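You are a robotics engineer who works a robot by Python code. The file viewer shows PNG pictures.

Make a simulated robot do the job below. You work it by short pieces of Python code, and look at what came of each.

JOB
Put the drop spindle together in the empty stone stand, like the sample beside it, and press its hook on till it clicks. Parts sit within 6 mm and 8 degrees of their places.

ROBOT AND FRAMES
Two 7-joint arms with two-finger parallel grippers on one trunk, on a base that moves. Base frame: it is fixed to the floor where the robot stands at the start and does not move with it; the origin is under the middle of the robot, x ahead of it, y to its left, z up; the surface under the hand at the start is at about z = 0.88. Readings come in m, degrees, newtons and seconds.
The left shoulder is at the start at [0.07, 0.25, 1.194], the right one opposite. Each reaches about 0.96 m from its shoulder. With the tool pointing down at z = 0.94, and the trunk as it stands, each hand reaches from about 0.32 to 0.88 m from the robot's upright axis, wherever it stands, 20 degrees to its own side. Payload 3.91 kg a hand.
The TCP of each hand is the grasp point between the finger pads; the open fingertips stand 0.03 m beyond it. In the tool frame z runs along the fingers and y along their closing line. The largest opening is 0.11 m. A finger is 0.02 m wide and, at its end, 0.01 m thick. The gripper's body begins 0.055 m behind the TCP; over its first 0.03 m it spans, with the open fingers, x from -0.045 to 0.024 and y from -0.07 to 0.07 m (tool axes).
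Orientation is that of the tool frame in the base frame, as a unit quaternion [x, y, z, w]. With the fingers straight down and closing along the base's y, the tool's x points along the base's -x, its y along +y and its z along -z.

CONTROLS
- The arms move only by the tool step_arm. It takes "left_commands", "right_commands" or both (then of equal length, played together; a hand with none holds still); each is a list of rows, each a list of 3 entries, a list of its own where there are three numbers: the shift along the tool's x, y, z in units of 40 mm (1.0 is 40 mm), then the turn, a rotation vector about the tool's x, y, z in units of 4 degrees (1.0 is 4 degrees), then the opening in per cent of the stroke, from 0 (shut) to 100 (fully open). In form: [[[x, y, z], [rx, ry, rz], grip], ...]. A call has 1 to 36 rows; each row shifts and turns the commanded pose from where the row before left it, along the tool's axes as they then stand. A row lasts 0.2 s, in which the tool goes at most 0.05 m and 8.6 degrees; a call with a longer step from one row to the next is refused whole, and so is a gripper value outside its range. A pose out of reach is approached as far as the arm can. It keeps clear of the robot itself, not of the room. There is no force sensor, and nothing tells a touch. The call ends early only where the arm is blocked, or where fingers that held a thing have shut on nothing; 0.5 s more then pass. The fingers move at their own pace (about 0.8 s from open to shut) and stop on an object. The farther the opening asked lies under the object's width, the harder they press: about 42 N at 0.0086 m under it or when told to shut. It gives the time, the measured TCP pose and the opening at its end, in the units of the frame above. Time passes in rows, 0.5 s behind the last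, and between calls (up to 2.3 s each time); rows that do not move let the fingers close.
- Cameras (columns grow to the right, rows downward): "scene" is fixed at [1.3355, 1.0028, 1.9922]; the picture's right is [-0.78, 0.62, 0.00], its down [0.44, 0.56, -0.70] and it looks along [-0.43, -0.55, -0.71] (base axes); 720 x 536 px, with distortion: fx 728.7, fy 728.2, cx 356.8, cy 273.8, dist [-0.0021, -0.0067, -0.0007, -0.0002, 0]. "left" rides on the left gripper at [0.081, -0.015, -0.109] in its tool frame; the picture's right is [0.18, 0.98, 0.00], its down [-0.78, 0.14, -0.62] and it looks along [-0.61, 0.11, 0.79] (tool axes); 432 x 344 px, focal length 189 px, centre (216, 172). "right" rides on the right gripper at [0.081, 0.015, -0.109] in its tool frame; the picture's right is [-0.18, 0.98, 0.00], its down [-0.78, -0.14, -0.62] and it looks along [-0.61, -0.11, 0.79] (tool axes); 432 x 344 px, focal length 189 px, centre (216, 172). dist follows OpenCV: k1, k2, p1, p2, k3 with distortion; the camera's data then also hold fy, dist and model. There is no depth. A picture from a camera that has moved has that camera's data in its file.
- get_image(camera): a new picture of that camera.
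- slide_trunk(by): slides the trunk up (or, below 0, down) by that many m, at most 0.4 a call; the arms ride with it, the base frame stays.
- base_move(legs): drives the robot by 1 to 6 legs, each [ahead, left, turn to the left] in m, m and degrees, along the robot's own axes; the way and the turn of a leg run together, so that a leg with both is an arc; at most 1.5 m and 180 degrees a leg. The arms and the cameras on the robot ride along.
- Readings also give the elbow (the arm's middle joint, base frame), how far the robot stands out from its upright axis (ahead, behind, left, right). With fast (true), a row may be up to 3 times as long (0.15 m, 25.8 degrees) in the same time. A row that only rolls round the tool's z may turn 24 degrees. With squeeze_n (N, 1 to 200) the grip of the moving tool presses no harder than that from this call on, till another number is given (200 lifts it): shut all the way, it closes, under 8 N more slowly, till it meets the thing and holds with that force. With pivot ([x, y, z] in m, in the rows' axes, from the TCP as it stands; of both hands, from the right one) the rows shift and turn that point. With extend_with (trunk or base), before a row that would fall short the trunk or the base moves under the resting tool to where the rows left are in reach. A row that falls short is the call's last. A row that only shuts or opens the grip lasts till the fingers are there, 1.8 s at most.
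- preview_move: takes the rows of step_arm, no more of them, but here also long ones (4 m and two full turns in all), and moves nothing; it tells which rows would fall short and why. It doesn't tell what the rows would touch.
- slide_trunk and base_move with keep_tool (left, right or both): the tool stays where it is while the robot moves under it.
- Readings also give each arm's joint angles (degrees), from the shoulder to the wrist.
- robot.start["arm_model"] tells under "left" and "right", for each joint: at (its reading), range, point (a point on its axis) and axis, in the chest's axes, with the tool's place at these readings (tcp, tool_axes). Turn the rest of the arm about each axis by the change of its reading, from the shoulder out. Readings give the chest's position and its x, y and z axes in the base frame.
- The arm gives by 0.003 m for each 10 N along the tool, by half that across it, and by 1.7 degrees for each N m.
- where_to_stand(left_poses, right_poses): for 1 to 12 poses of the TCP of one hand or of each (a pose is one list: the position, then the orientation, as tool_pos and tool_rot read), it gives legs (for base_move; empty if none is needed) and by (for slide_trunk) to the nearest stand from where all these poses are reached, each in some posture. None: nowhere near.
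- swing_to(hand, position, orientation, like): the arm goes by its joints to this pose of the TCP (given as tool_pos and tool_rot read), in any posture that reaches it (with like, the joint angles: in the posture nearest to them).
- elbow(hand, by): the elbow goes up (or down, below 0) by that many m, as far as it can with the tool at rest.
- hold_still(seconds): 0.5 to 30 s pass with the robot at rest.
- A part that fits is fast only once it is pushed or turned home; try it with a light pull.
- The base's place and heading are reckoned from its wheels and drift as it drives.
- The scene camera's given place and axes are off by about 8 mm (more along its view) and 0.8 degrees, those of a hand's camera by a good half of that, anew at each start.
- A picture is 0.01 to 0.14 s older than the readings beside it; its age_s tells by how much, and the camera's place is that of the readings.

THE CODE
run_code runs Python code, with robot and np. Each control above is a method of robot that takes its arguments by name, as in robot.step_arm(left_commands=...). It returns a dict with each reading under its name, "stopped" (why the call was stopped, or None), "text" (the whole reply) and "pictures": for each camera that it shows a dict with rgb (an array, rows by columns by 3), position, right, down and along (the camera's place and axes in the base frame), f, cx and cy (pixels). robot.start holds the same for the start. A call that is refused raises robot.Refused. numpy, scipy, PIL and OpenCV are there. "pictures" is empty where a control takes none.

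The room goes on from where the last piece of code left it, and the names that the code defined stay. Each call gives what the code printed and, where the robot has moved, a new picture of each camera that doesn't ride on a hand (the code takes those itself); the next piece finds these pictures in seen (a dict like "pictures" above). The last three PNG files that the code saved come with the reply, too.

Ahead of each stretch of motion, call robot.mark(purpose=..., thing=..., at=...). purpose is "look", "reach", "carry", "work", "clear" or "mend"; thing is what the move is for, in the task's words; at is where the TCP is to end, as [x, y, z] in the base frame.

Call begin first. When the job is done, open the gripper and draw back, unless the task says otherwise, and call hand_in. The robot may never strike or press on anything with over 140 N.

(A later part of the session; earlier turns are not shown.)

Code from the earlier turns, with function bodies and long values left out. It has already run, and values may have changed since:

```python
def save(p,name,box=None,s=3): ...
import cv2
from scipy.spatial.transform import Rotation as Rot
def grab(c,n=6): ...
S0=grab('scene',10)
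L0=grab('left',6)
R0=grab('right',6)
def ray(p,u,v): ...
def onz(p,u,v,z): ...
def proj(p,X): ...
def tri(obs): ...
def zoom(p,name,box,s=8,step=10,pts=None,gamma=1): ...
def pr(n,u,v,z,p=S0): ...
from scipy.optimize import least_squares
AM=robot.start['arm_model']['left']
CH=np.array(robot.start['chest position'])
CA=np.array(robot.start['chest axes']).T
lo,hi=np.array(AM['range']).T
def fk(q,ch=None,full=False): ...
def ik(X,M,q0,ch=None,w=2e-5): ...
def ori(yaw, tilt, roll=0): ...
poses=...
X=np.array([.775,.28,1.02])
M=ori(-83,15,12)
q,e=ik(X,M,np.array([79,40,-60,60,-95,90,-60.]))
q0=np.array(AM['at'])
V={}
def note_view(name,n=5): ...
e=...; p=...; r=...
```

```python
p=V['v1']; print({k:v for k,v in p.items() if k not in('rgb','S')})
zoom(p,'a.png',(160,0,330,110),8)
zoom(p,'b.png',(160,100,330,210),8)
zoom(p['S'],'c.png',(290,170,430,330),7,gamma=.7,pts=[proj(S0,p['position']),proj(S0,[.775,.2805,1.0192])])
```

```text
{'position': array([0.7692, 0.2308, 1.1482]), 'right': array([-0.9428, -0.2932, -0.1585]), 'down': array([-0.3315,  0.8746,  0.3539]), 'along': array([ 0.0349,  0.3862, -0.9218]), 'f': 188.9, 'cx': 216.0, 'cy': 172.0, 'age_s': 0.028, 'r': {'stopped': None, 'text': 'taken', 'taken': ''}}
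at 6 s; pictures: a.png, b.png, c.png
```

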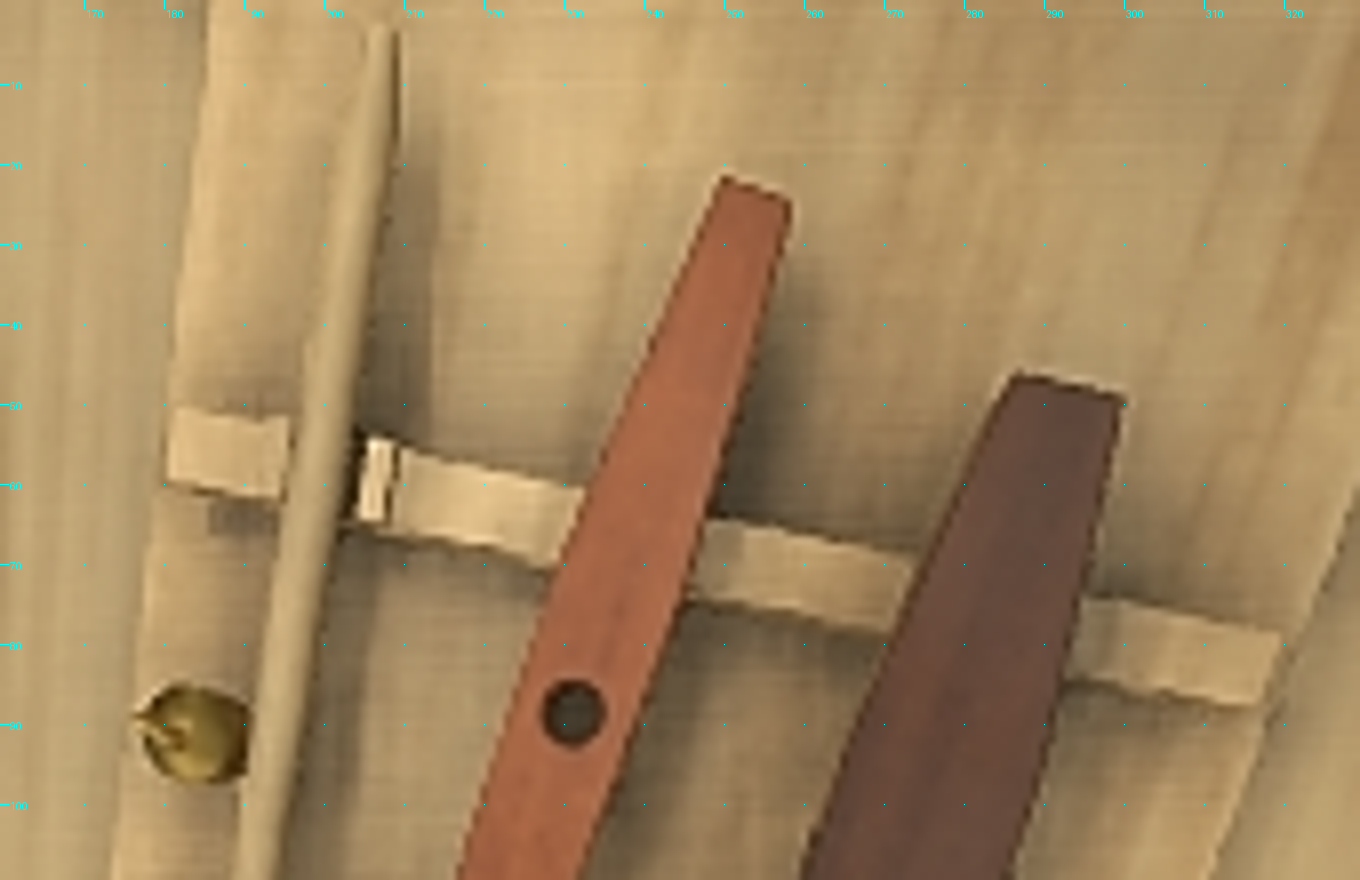

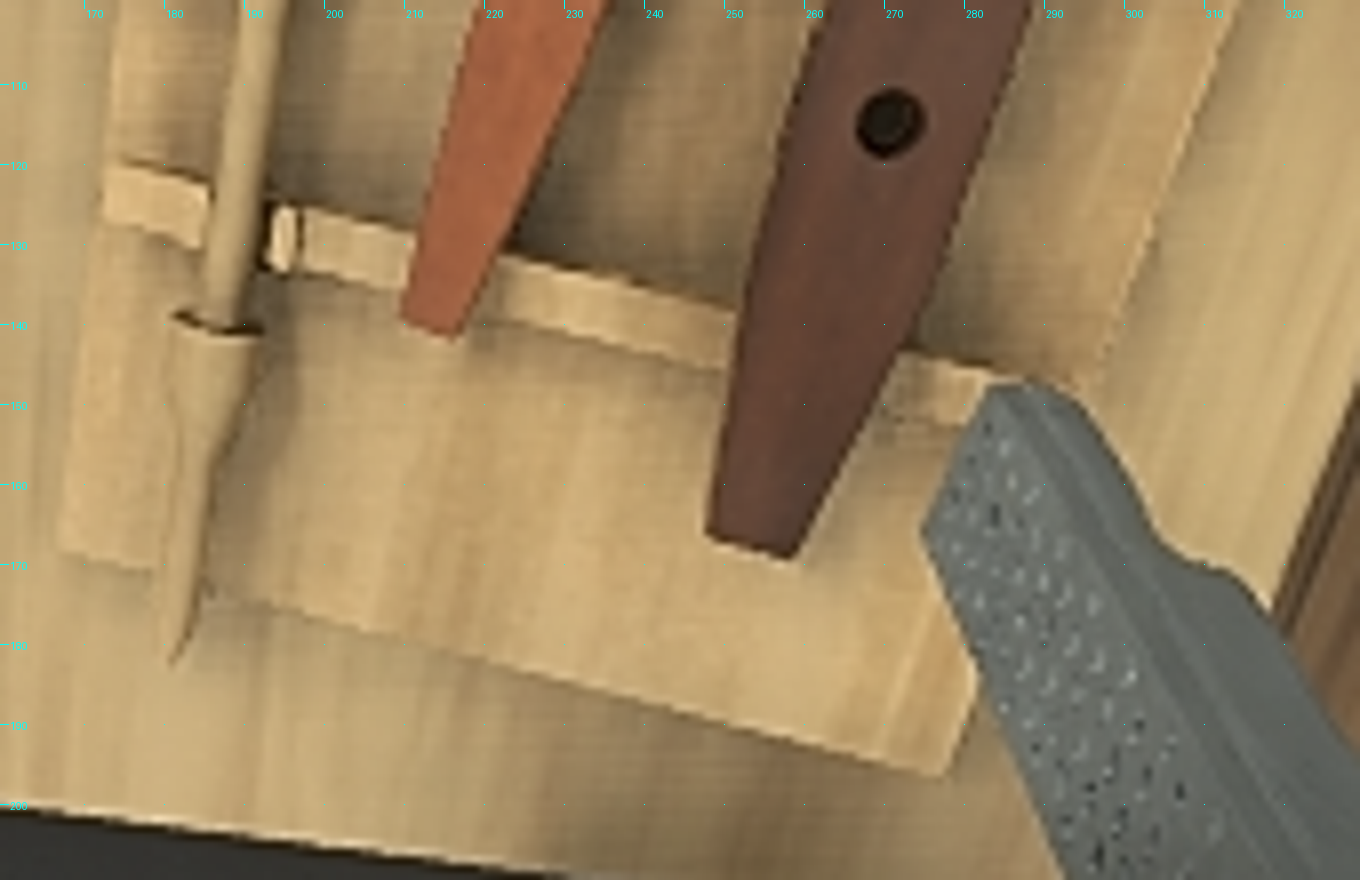

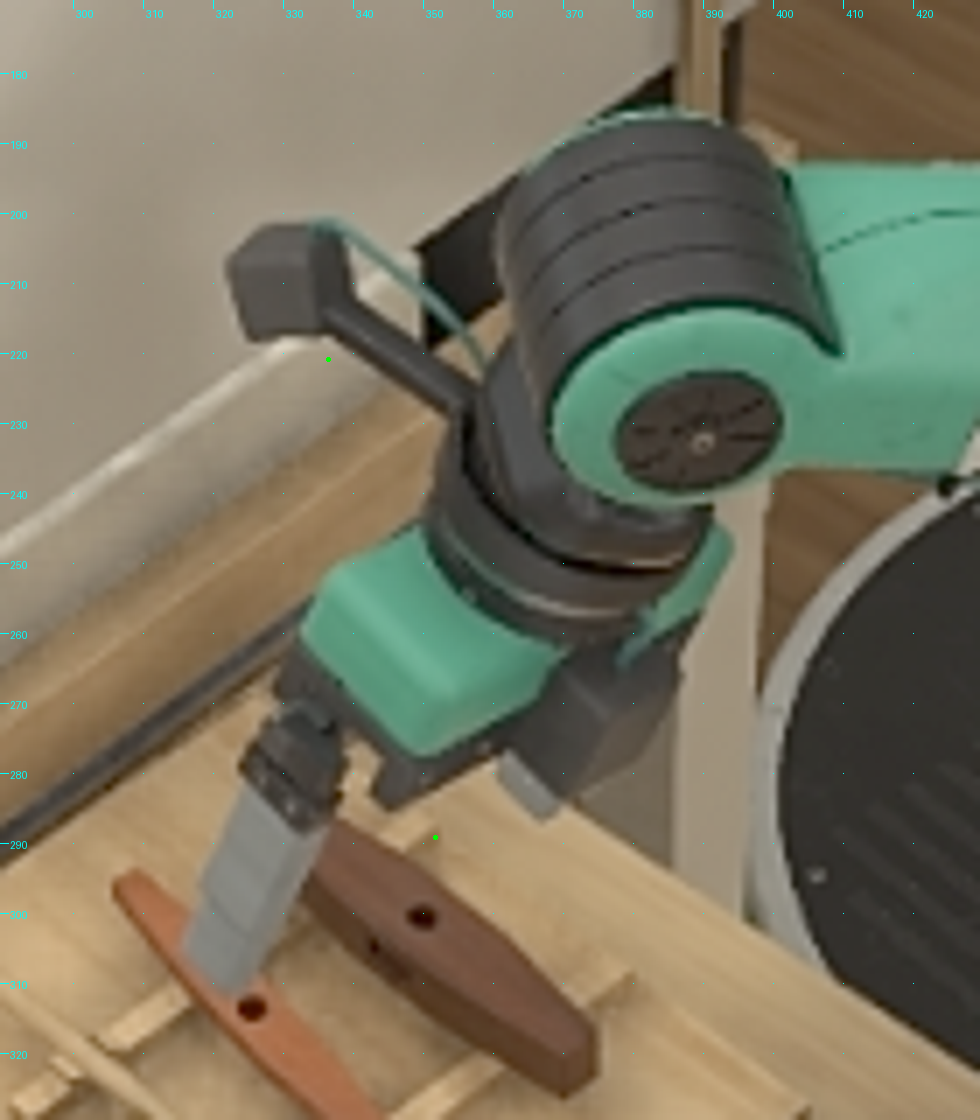

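```python
V['v0']['r']=robot.start; V['v1']['r']=r
def camR(p): 
    A=np.c_[p['right'],p['down'],p['along']];U,_,Vt=np.linalg.svd(A);return U@Vt
def mount():
    Rs=[];ts=[]
    for p in V.values():
        T=Rot.from_quat(p['r']['left_tool_rot']).as_matrix()
        Rs.append(T.T@camR(p)); ts.append(camR(p).T@(p['position']-p['r']['left_tool_pos']))
    Rm=Rot.from_matrix(np.array(Rs)).mean().as_matrix(); return Rm,Rm@np.mean(ts,0),ts
RM,TM,ts=mount(); print(RM,TM,ts)
pt=dict(position=TM,right=RM[:,0],down=RM[:,1],along=RM[:,2],f=188.9,cx=215.5,cy=171.5)
for y in(-.055,.055):
    for x in (.01,-.01):
        for z in (.03,0,-.03): print(x,y,z,proj(pt,[x,y,z]))
zoom(V['v1'],'a.png',(50,105,170,215),9,gamma=.7)
zoom(V['v1'],'b.png',(255,130,365,240),9,gamma=.7)
zoom(L0,'c.png',(20,105,180,215),8,gamma=1)
```

```text
[[ 0.1798 -0.7752 -0.6056]
 [ 0.9837  0.1414  0.1111]
 [-0.0005 -0.6157  0.788 ]] [ 0.081  -0.0155 -0.1097] [array([-0.0008,  0.001 , -0.1361]), array([-0.0004,  0.0041, -0.1383])]
0.01 -0.055 0.03 [149.7563 125.0206]
0.01 -0.055 0 [137.3485 144.1403]
0.01 -0.055 -0.03 [119.1539 172.1769]
-0.01 -0.055 0.03 [150.4827 146.7391]
-0.01 -0.055 0 [139.2959 167.9142]
-0.01 -0.055 -0.03 [123.4487 197.9109]
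0.01 0.055 0.03 [281.8026 146.8155]
0.01 0.055 0 [293.2448 167.9862]
0.01 0.055 -0.03 [309.4491 197.968 ]
-0.01 0.055 0.03 [273.233  165.4733]
-0.01 0.055 0 [282.391  187.8805]
-0.01 0.055 -0.03 [294.9931 218.7148]
at 6 s; pictures: a.png, b.png, c.png
```

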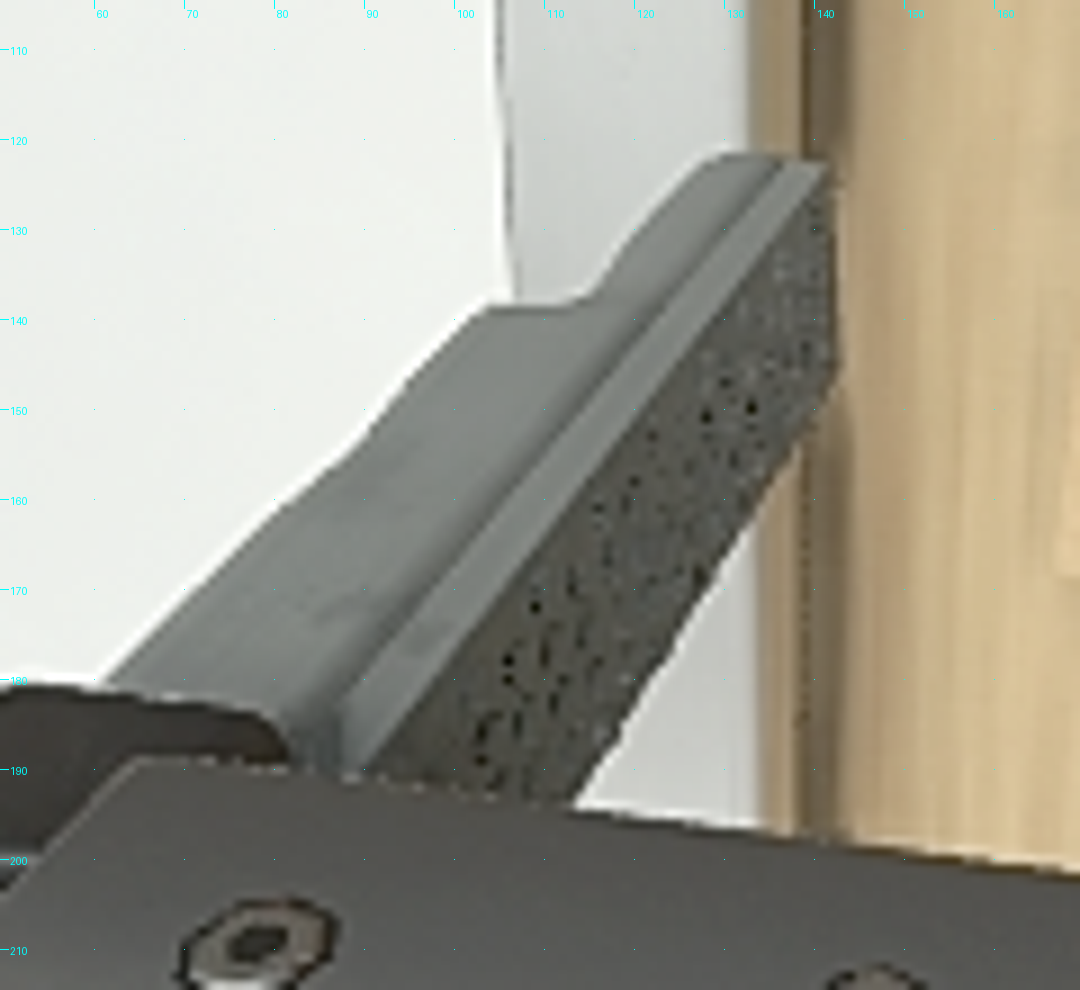

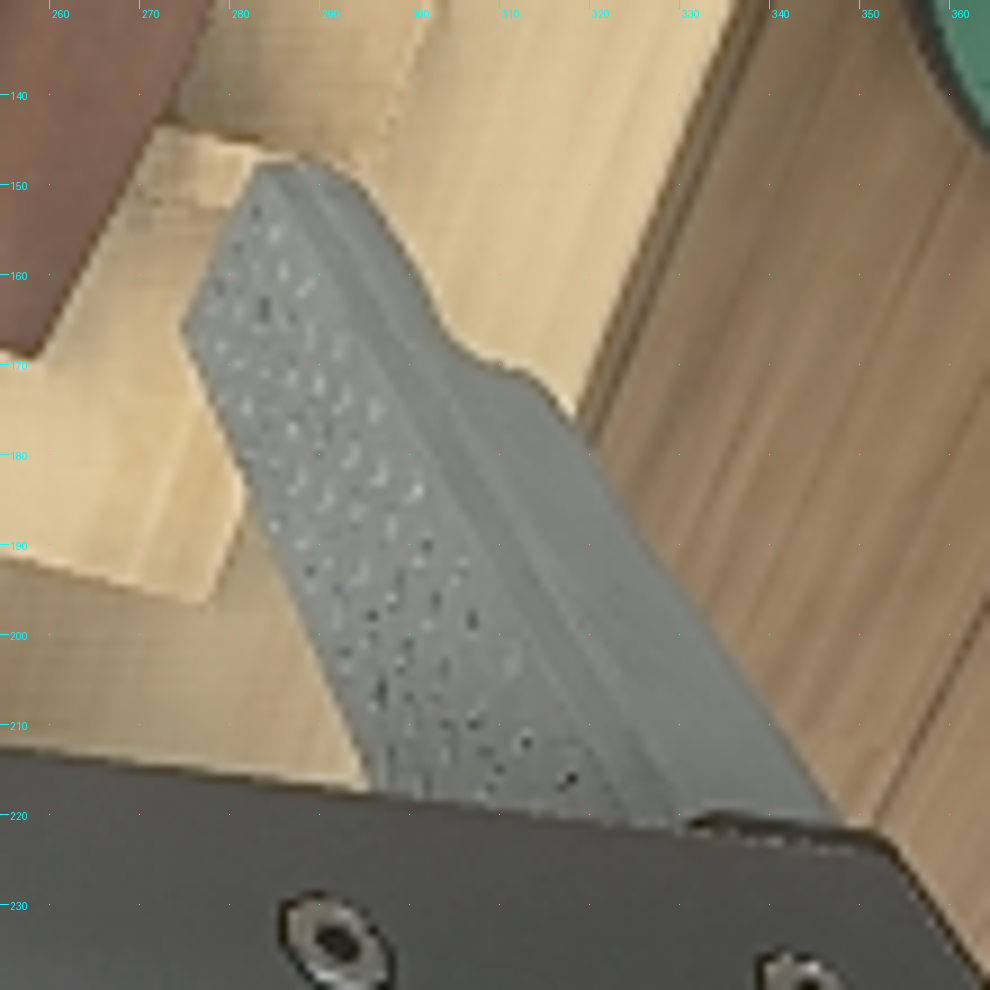

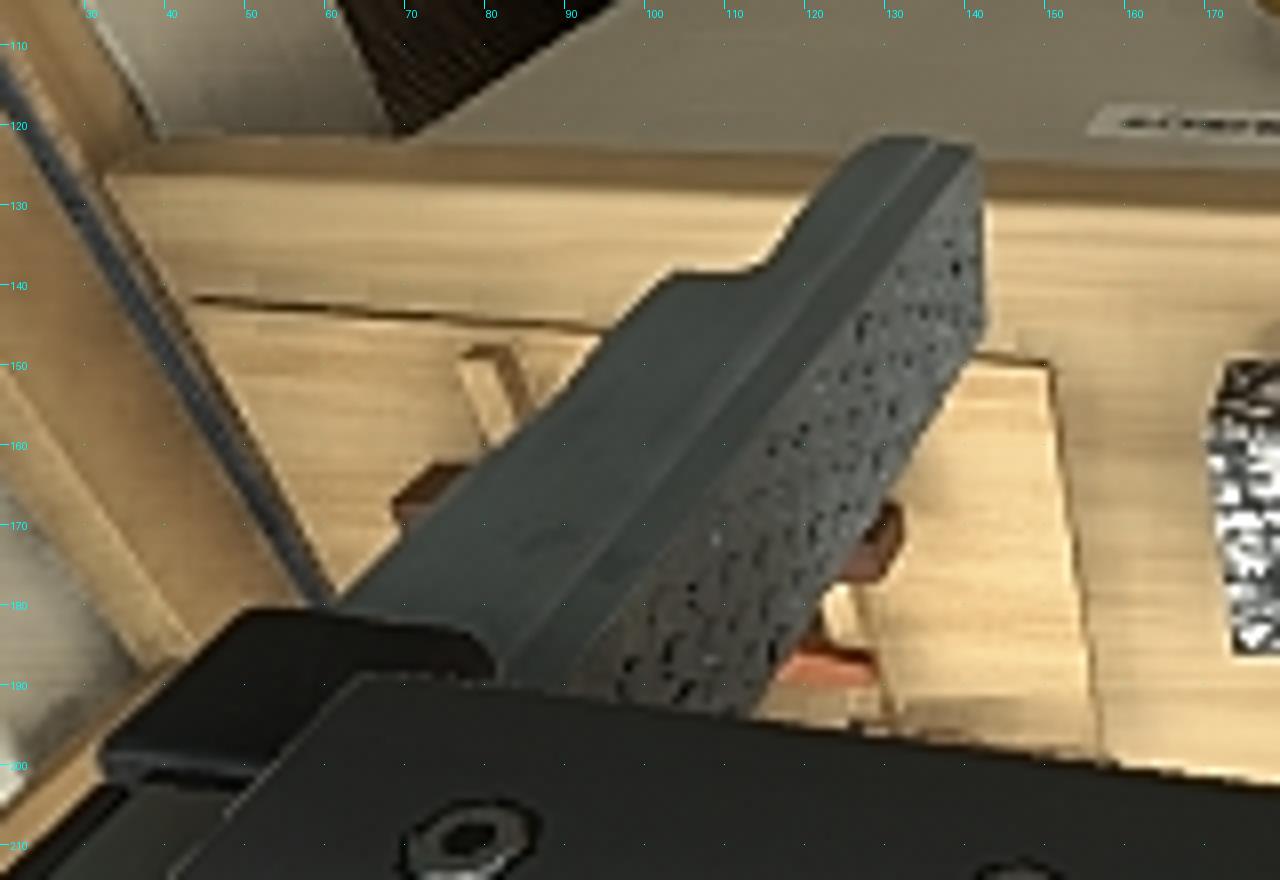

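```python
for i in range(4):
    g=robot.get_image(camera='left');p=g['pictures']['left'];print(p['position'],p['along'],p['right'],p['age_s'])
print(g.keys())
a=cv2.cvtColor(V['v1']['rgb'],cv2.COLOR_RGB2GRAY)[:140,150:350].astype(np.float32);b=cv2.cvtColor(p['rgb'],cv2.COLOR_RGB2GRAY)[:140,150:350].astype(np.float32)
print(cv2.phaseCorrelate(a,b))
g=robot.preview_move(left_commands=[[[0,0,0],[0,0,0],100]]);print(g)
p=robot.get_image(camera='right')['pictures']['right'];print(p['position'],p['along'],R0['position'])
```

```text
[0.7692 0.2308 1.1482] [ 0.0349  0.3862 -0.9218] [-0.9428 -0.2932 -0.1585] 0.028
[0.7692 0.2308 1.1482] [ 0.0349  0.3862 -0.9218] [-0.9428 -0.2932 -0.1585] 0.028
[0.7692 0.2308 1.1482] [ 0.0349  0.3862 -0.9218] [-0.9428 -0.2932 -0.1585] 0.028
[0.7692 0.2308 1.1482] [ 0.0349  0.3862 -0.9218] [-0.9428 -0.2932 -0.1585] 0.028
dict_keys(['stopped', 'text', 'taken', 'pictures'])
((0.001144534562087074, 0.009822246571914661), 0.9987268633974923)
{'stopped': None, 'text': 'every row is in reach', 'every row is in reach': '', 'pictures': {}}
[ 0.4178 -0.0339  1.3174] [ 0.6027 -0.1118 -0.7901] [ 0.4189 -0.0339  1.3168]
at 6 s; pictures: scene
```

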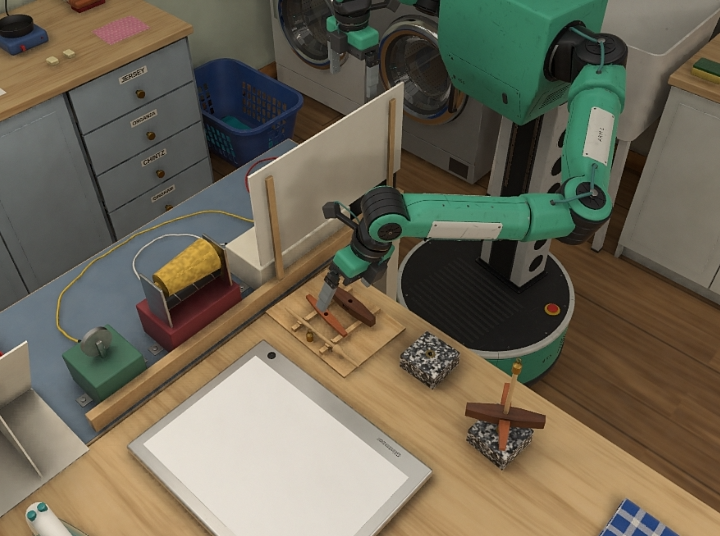

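```python
def blob(p,u,v,rad,dark=True):
    g=p['rgb'].astype(float).mean(2)
    for it in range(3):
        yy,xx=np.mgrid[:g.shape[0],:g.shape[1]];rr=np.hypot(xx-u,yy-v)
        bg=np.median(g[(rr>rad-.7)&(rr<rad+.5)]);m=rr<rad;fg=np.percentile(g[m],8)
        w=np.clip(((bg-g)/(bg-fg)-.15)/.7,0,1)*m;u=(w*xx).sum()/w.sum();v=(w*yy).sum()/w.sum()
    return round(u,2),round(v,2)
TM=np.array([.081,-.015,-.109])
al=np.array([-.606,.111,.7877]);al/=np.linalg.norm(al);ri=np.array([al[1],-al[0],0]);ri/=np.linalg.norm(ri);RM=np.c_[ri,np.cross(al,ri),al]
OB={
'Khole':dict(S=blob(S0,349.8,300.4,3.2),v1=blob(V['v1'],270.7,114.8,6.5)),
'Nhole':dict(S=blob(S0,325.5,313.4,2.9),v1=blob(V['v1'],231.2,88.5,6)),
'button':dict(S=blob(S0,271.5,355.3,6.5),v1=blob(V['v1'],117,65.5,10.5)),
'N1p':dict(S=(305.5,295.8),v1=(249.7,21.2)),'N1m':dict(S=(309.2,293.2),v1=(258.7,24.5)),
'N2p':dict(S=(343.5,335.2),v1=(209.3,139.7)),'N2m':dict(S=(347,332.5),v1=(216.6,141.9)),
'K1p':dict(S=(325.8,285.3),v1=(286.3,45.8)),'K1m':dict(S=(331,281.9),v1=(300.2,49),v0=(68.3,167.7)),
'K2p':dict(S=(370,320.5),v1=(247.4,166.4),v0=(129.7,177.2)),'K2m':dict(S=(375.4,316.8),v1=(258.8,169.6)),
'T2':dict(S=(405,328.2),v1=(277.3,196.6),v0=(150.8,150.4)),'T1':dict(S=(343.6,376.4),v1=(166.5,168.3)),
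'r1a':dict(S=(349,285),v1=(319.5,78.5),v0=(76.8,149.8)),'r1b':dict(S=(352,287.5),v1=(316.7,87.8)),
'r1c':dict(S=(291,327),v1=(181.3,50.2)),'r1d':dict(S=(294,329.5),v1=(180.3,59.3)),
'r2c':dict(S=(318.5,349),v1=(173,119.3)),'r2d':dict(S=(321.5,351.7),v1=(172.3,126.7)),
'stand':dict(S=(429.7,353.2),v0=(189.8,173.6)),
'st1':dict(S=(459.5,353),v0=(208.3,159.5)),'st2':dict(S=(400,355.5),v0=(173.5,186)),
'sh_top':dict(S=(284.5,307),v1=(207.2,2.8)),'sh_bot':dict(S=(357.5,365.7),v1=(180.5,182.5)),'sh_bulb':dict(S=(334.6,346),v1=(186.8,139.7)),
'cap':dict(S=(309.1,334.6),v1=(183.3,91)),
}
# points fixed in the tool frame: (view or None for hand camera, xyz, uv, sigma)
TP=[(None,[.0105,-.055,.03],(142,122.6),1),(None,[-.0105,-.055,.03],(142.7,146.5),1),(None,[.0105,.055,.03],(283.3,147.6),1),(None,[-.0105,.055,.03],(274.3,166),1),
('v1',[0,-.064,.03],(319.5,309),2)]
def prior_pose(p):
    r=p['r'];R1=Rot.from_quat(r['left_tool_rot']).as_matrix();R2=camR(p)@RM.T
    R=Rot.from_matrix([R1,R2]).mean().as_matrix()
    return .6*np.array(r['left_tool_pos'])+.4*(p['position']-R2@TM),R
def mk(pos,R,base): 
    d={k:base[k] for k in('f','cx','cy','fy','dist','rgb') if k in base};d.update(position=pos,right=R[:,0],down=R[:,1],along=R[:,2]);return d
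C={};PT={};TP_={}
def BA(show=True):
    global HC,HR,TOOL
    names=list(OB);vs=list(V);pri={v:prior_pose(V[v]) for v in vs}
    X0=[PT[n] if n in PT else tri([((S0 if k=='S' else V[k]),*uv) for k,uv in OB[n].items()])[0] for n in names]
    def cams(x):
        hc=TM+x[:3];hr=RM@Rot.from_rotvec(x[3:6]).as_matrix()
        c={'S':mk(S0['position']+x[6:9],camR(S0)@Rot.from_rotvec(x[9:12]).as_matrix(),S0)};c['T']=mk(hc,hr,L0);tool={}
        for i,v in enumerate(vs):
            e=x[13+6*i:19+6*i];t=pri[v][0]+e[:3];R=Rot.from_rotvec(e[3:]).as_matrix()@pri[v][1];tool[v]=(t,R);c[v]=mk(t+R@hc,R@hr,V[v])
        for k in c:
            if k!='S': c[k]['cx']=215.5;c[k]['cy']=171.5;c[k]['f']=188.9*(1+x[12])
        return c,tool,hc,hr
    n0=13+6*len(vs);sg=np.r_[[.003]*3,[.006]*3,[.008]*3,[.012]*3,FS,([.0005]*3+[.0015]*3)*len(vs)]
    def f(x):
        c,tool,_,_=cams(x);res=[x[:n0]/sg]
        for i,n in enumerate(names):
            for k,uv in OB[n].items(): res.append((proj(c[k],x[n0+3*i:n0+3*i+3])-uv)/(.15 if 'hole' in n or n=='button' else 1 if n[:2] in('sh','ca') else .4))
        for v,xyz,uv,s in TP:
            res.append((proj(c['T'],xyz)-uv)/s if v is None else (proj(c['S'],tool[v][0]+tool[v][1]@xyz)-uv)/s)
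        return np.concatenate(res)
    s=least_squares(f,np.r_[np.zeros(n0),np.ravel(X0)],x_scale=.001,loss='soft_l1',f_scale=2)
    c,TOOL,HC,HR=cams(s.x);C.update(c);sd=np.sqrt(np.diag(np.linalg.inv(s.jac.T@s.jac)))
    print('cost',s.cost,'hand',s.x[:6],sd[:6],'scene',s.x[6:12],'f',s.x[12],sd[12])
    for i,v in enumerate(vs): print(v,s.x[13+6*i:19+6*i])
    for i,n in enumerate(names):
        PT[n]=s.x[n0+3*i:n0+3*i+3]
        if show: print(n,PT[n],sd[n0+3*i+2].round(4),{k:np.round(proj(c[k],PT[n])-uv,1).tolist() for k,uv in OB[n].items()})
    print(s.fun[-2*len(TP):].round(1))
FS=.005
BA()
```

```text
cost 11.19531469474655 hand [-0.0043  0.0029  0.0068  0.002  -0.001  -0.0024] [0.001  0.0007 0.0012 0.0042 0.0028 0.0038] scene [ 0.0003 -0.002   0.0002 -0.0064  0.0063  0.0064] f 0.0023790790254912832 0.004754100870870387
v0 [-0.     -0.     -0.     -0.0002  0.0002  0.    ]
v1 [ 0.      0.0001  0.      0.     -0.     -0.    ]
Khole [0.7394 0.2401 0.9173] 0.0016 {'S': [0.0, -0.0], 'v1': [-0.0, -0.0]}
Nhole [0.7906 0.2275 0.9037] 0.0015 {'S': [0.1, 0.0], 'v1': [-0.0, -0.0]}
button [0.9315 0.2434 0.9011] 0.0015 {'S': [-0.0, -0.0], 'v1': [0.0, 0.0]}
N1p [0.7932 0.1628 0.9025] 0.0022 {'S': [-0.2, -0.1], 'v1': [0.0, 0.1]}
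N1m [0.7834 0.1634 0.9038] 0.0022 {'S': [0.2, 0.1], 'v1': [-0.0, -0.1]}
N2p [0.7975 0.2922 0.9033] 0.0018 {'S': [-0.3, 0.0], 'v1': [0.1, 0.2]}
N2m [0.7879 0.2916 0.9036] 0.0018 {'S': [-0.1, 0.0], 'v1': [0.0, 0.0]}
K1p [0.7508 0.1763 0.9163] 0.0024 {'S': [0.1, 0.0], 'v1': [-0.0, -0.0]}
K1m [0.7374 0.1756 0.9171] 0.0019 {'S': [-0.1, -0.1], 'v1': [-0.1, 0.1], 'v0': [-0.1, -0.1]}
K2p [0.7415 0.3045 0.9167] 0.0017 {'S': [-0.2, 0.0], 'v1': [0.2, 0.0], 'v0': [0.2, 0.1]}
K2m [0.7272 0.3037 0.9164] 0.0018 {'S': [-0.2, 0.1], 'v1': [0.1, 0.1]}
T2 [0.682  0.3431 0.8849] 0.0018 {'S': [0.3, -0.0], 'v1': [-0.2, -0.0], 'v0': [-0.3, -0.1]}
T1 [0.8493 0.3593 0.8864] 0.0017 {'S': [0.1, -0.0], 'v1': [-0.0, -0.1]}
r1a [0.7027 0.1899 0.8956] 0.0019 {'S': [-0.3, 0.2], 'v1': [0.2, 0.1], 'v0': [-0.0, 0.1]}
r1b [0.7012 0.199  0.8952] 0.0026 {'S': [0.0, -0.0], 'v1': [-0.0, -0.0]}
r1c [0.8598 0.2057 0.8943] 0.0018 {'S': [-0.1, -0.0], 'v1': [0.0, 0.0]}
r1d [0.8589 0.2149 0.8944] 0.0018 {'S': [0.1, 0.0], 'v1': [-0.0, -0.0]}
r2c [0.8517 0.2843 0.8961] 0.0017 {'S': [-0.2, -0.0], 'v1': [0.1, 0.1]}
r2d [0.8507 0.2937 0.8963] 0.0017 {'S': [0.2, 0.0], 'v1': [-0.1, -0.1]}
stand [0.7058 0.4361 0.9172] 0.0021 {'S': [0.0, 0.0], 'v0': [-0.1, 0.0]}
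st1 [0.6619 0.4703 0.9164] 0.0021 {'S': [0.1, 0.1], 'v0': [-0.2, 0.0]}
st2 [0.7511 0.4033 0.9148] 0.0021 {'S': [-0.3, -0.2], 'v0': [0.5, -0.1]}
sh_top [0.8415 0.1577 0.8981] 0.0034 {'S': [-0.1, -0.0], 'v1': [0.0, 0.0]}
sh_bot [0.8203 0.3654 0.9015] 0.0026 {'S': [0.4, -0.1], 'v1': [-0.2, -0.2]}
sh_bulb [0.826  0.3022 0.9024] 0.0028 {'S': [0.0, -0.0], 'v1': [-0.0, -0.0]}
cap [0.8457 0.2469 0.899 ] 0.0029 {'S': [0.0, 0.0], 'v1': [-0.0, -0.0]}
[ 0.3 -0.   1.   0.4 -0.1 -1.3 -0.7  1.  -0.5 -0.3]
at 6 s; pictures: none, as the robot has not moved
```

```python
from scipy.spatial.transform import Slerp, RotationSpline
from scipy.interpolate import PchipInterpolator
CMD=dict(X=X.copy(),M=M.copy(),g=100.)
def plan(wps,v=.03,w=6.5,n=None):
    Xs=[CMD['X']]+[np.array(a[0],float) for a in wps];Ms=[CMD['M']]+[a[1] for a in wps];gs=[CMD['g']]+[a[2] for a in wps]
    d=[max(np.linalg.norm(Xs[i+1]-Xs[i])/v,np.degrees(Rot.from_matrix(Ms[i].T@Ms[i+1]).magnitude())/w,.05) for i in range(len(wps))]
    T=np.r_[0,np.cumsum(d)]
    n=n or int(np.ceil(T[-1]))+(2 if T[-1]>1.5 else 1)
    sp=np.minimum(1,np.minimum(np.arange(n)+1,n-np.arange(n))/2.5);s=np.cumsum(sp)/sp.sum()*T[-1];s[-1]=T[-1]
    Xi=PchipInterpolator(T,np.array(Xs))(s)
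    qs=Rot.from_matrix(np.array(Ms)).as_quat()
    for i in range(1,len(qs)):
        if qs[i]@qs[i-1]<0: qs[i]*=-1
    Mi=Rot.from_quat(PchipInterpolator(T,qs)(s)).as_matrix();gi=np.interp(s,T,gs)
    rows=[];x,m=Xs[0],Ms[0]
    for a,b,g in zip(Xi,Mi,gi):
        rows.append([(m.T@(a-x)/.04).tolist(),(np.degrees(Rot.from_matrix(m.T@b).as_rotvec())/4).tolist(),float(g)]);x,m=a,b
    return rows,Xi,Mi
LAST={'r':r}
def go(wps,v=.03,w=6.5,n=None,**kw):
    rows,Xi,Mi=plan(wps,v,w,n)
    r=robot.step_arm(left_commands=rows,**kw);LAST['r']=r
    CMD.update(X=Xi[-1],M=Mi[-1],g=rows[-1][2]);rep(r,len(rows));return r
def rep(r,n=0):
    print('rows',n,'stopped',r['stopped'],'pos',r['left_tool_pos'],'err mm',np.round(1000*(r['left_tool_pos']-CMD['X']),1),'rot err',np.degrees((Rot.from_quat(r['left_tool_rot'])*Rot.from_matrix(CMD['M']).inv()).as_rotvec()).round(2),'w',r['left_gripper_width'],'q',r['left_joint angles'],'chest',r['chest position'])
def grip(g,**kw):
    r=robot.step_arm(left_commands=[[[0,0,0],[0,0,0],g]],**kw);CMD['g']=g;LAST['r']=r;rep(r);return r
def view(name):
    p=note_view(name);p['r']=LAST['r'];p['cmd']=dict(CMD);return p
def sim(wps,**kw):
    rows,Xi,Mi=plan(wps,**kw);q=np.array(LAST['r']['left_joint angles'])
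    for i,(a,b) in enumerate(zip(Xi,Mi)):
        q,e=ik(a,b,q)
        if i%3==0 or i==len(rows)-1: print(i,a,np.round(q),round(e,4),'cam',(a+b@[.11,-.018,-.125]).round(3))
    print(robot.preview_move(left_commands=rows)['text'])
print('post',onz(C['S'],279,277,.91),onz(C['S'],279,277,.92),onz(C['S'],269,178,1.18))
Ms=ori(-84.2,-10,12);Gs=np.array([.8303,.2675,.900])
Xs=Gs-Ms[:,2]*.024
wp=[(Xs-Ms[:,2]*.04+[0,.006,0],Ms,17)]
sim(wp)
```

```text
post [0.8083 0.0923 0.91  ] [0.8132 0.1007 0.92  ] [0.8146 0.1065 1.18  ]
0 [0.7789 0.2783 1.0147] [  77.   35.  -65.   66. -103.   84.  -57.] 0.0 cam [0.776 0.198 1.161]
3 [0.8066 0.2663 0.9776] [  80.   26.  -74.   56. -113.   87.  -55.] 0.0 cam [0.812 0.149 1.097]
5 [0.8184 0.2611 0.9617] [  81.   21.  -77.   50. -117.   87.  -55.] 0.0 cam [0.828 0.131 1.067]
every row is in reach
at 6 s; pictures: scene
```

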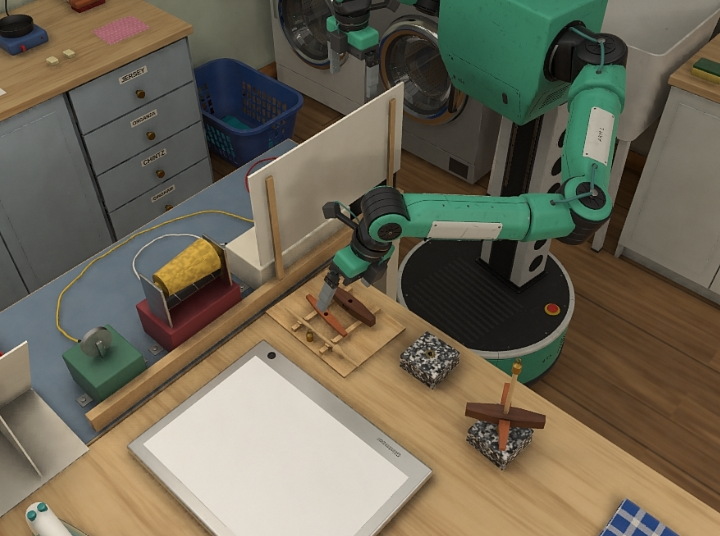

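```python
Ms=ori(-84.2,-8,12);Xs=Gs-Ms[:,2]*.024
robot.mark(purpose='reach',thing='spindle shaft',at=Xs.tolist())
go([(Xs-Ms[:,2]*.035+[0,.005,0],Ms,17)])
p=view('v2');save(p,'a.png');zoom(p['S'],'b.png',(240,190,430,390),5)
```

```text
rows 6 stopped None pos [0.8194, 0.2618, 0.9582] err mm [ 0.4 -1.3  1.1] rot err [-0.02  0.31 -0.41] w 0.0192 q [80.5, 22.9, -76.5, 52.0, -116.2, 86.7, -55.8] chest [0.0056, -0.001, 1.1924]
at 8 s; pictures: scene, a.png, b.png
```

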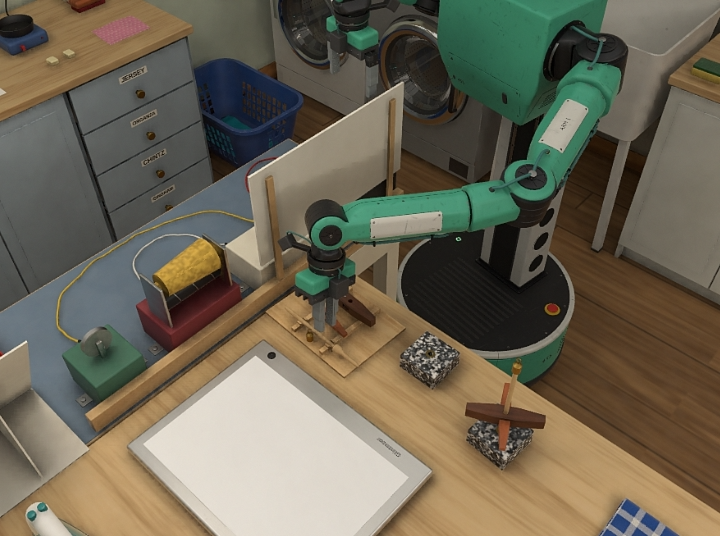

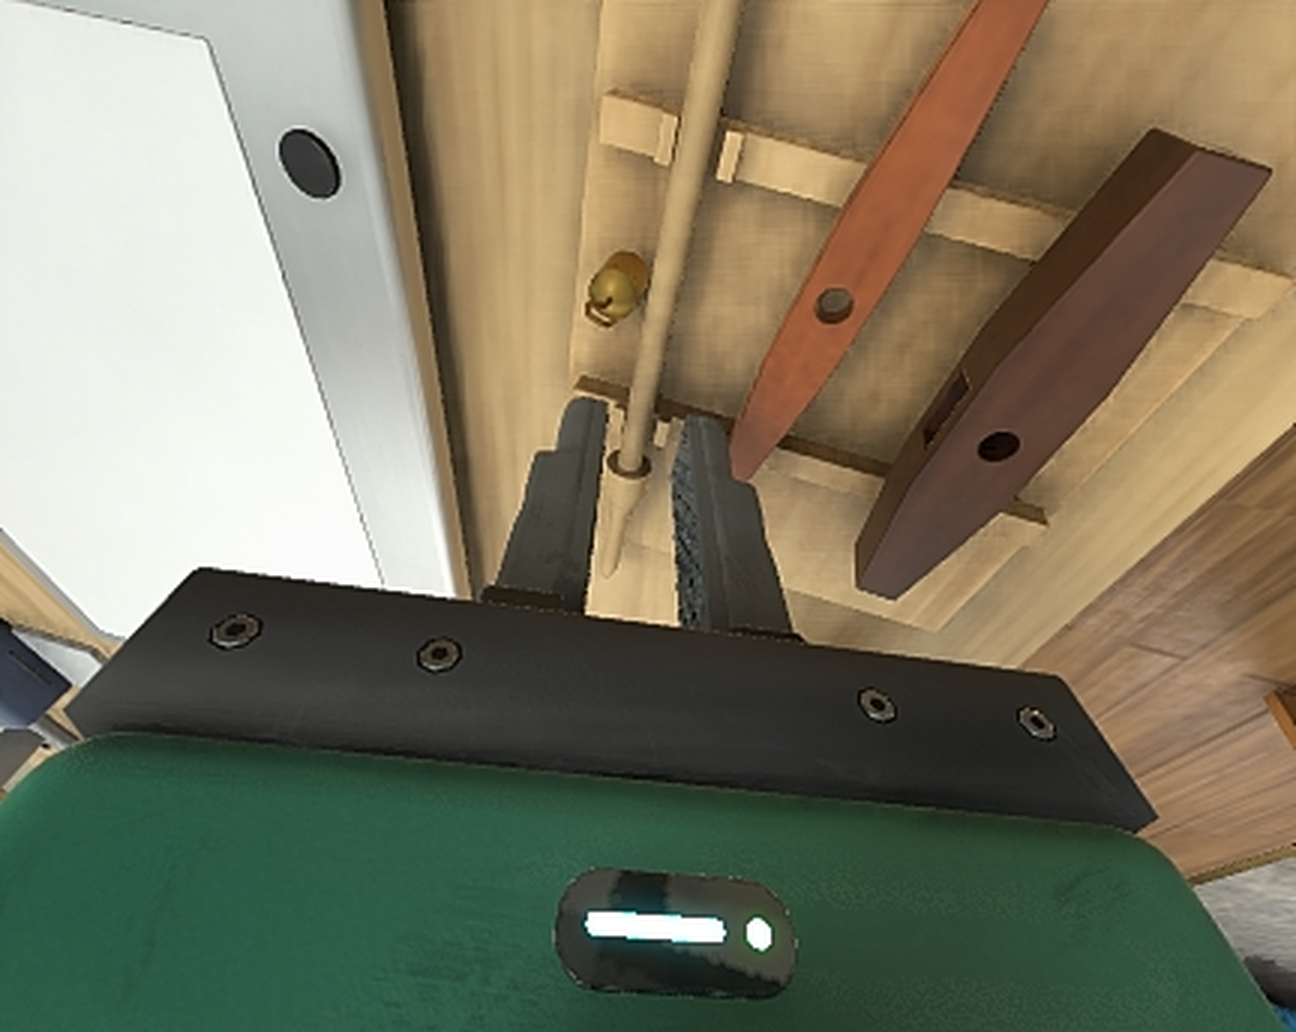

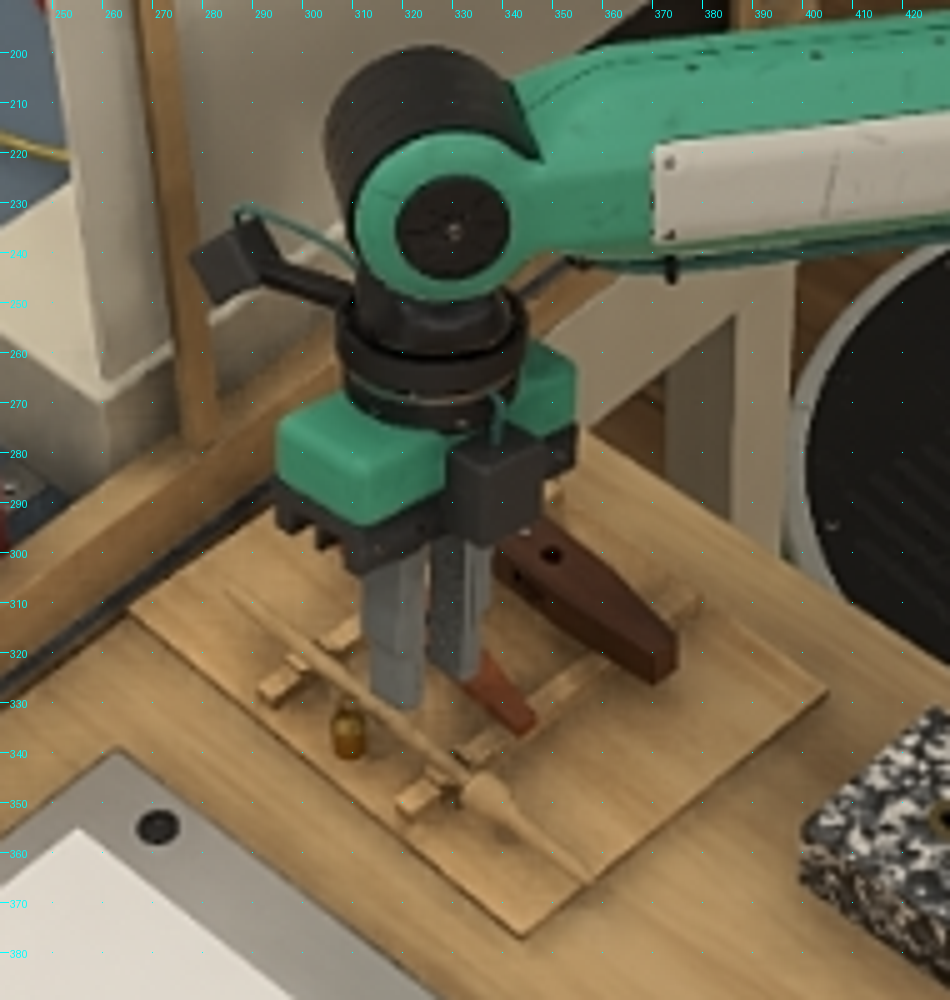

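```python
p=V['v2'];print(p['position']-camR(p)@RM.T@TM, np.degrees(Rot.from_matrix(camR(p)@RM.T@Ms.T).as_rotvec()))
zoom(p,'a.png',(175,15,305,125),9,gamma=.9)
zoom(p,'b.png',(170,110,300,215),9,gamma=.8)
zoom(p,'c.png',(275,35,432,215),7,gamma=.6)
```

```text
[0.819  0.264  0.9584] [-0.0359  0.2428 -0.469 ]
at 8 s; pictures: a.png, b.png, c.png
```

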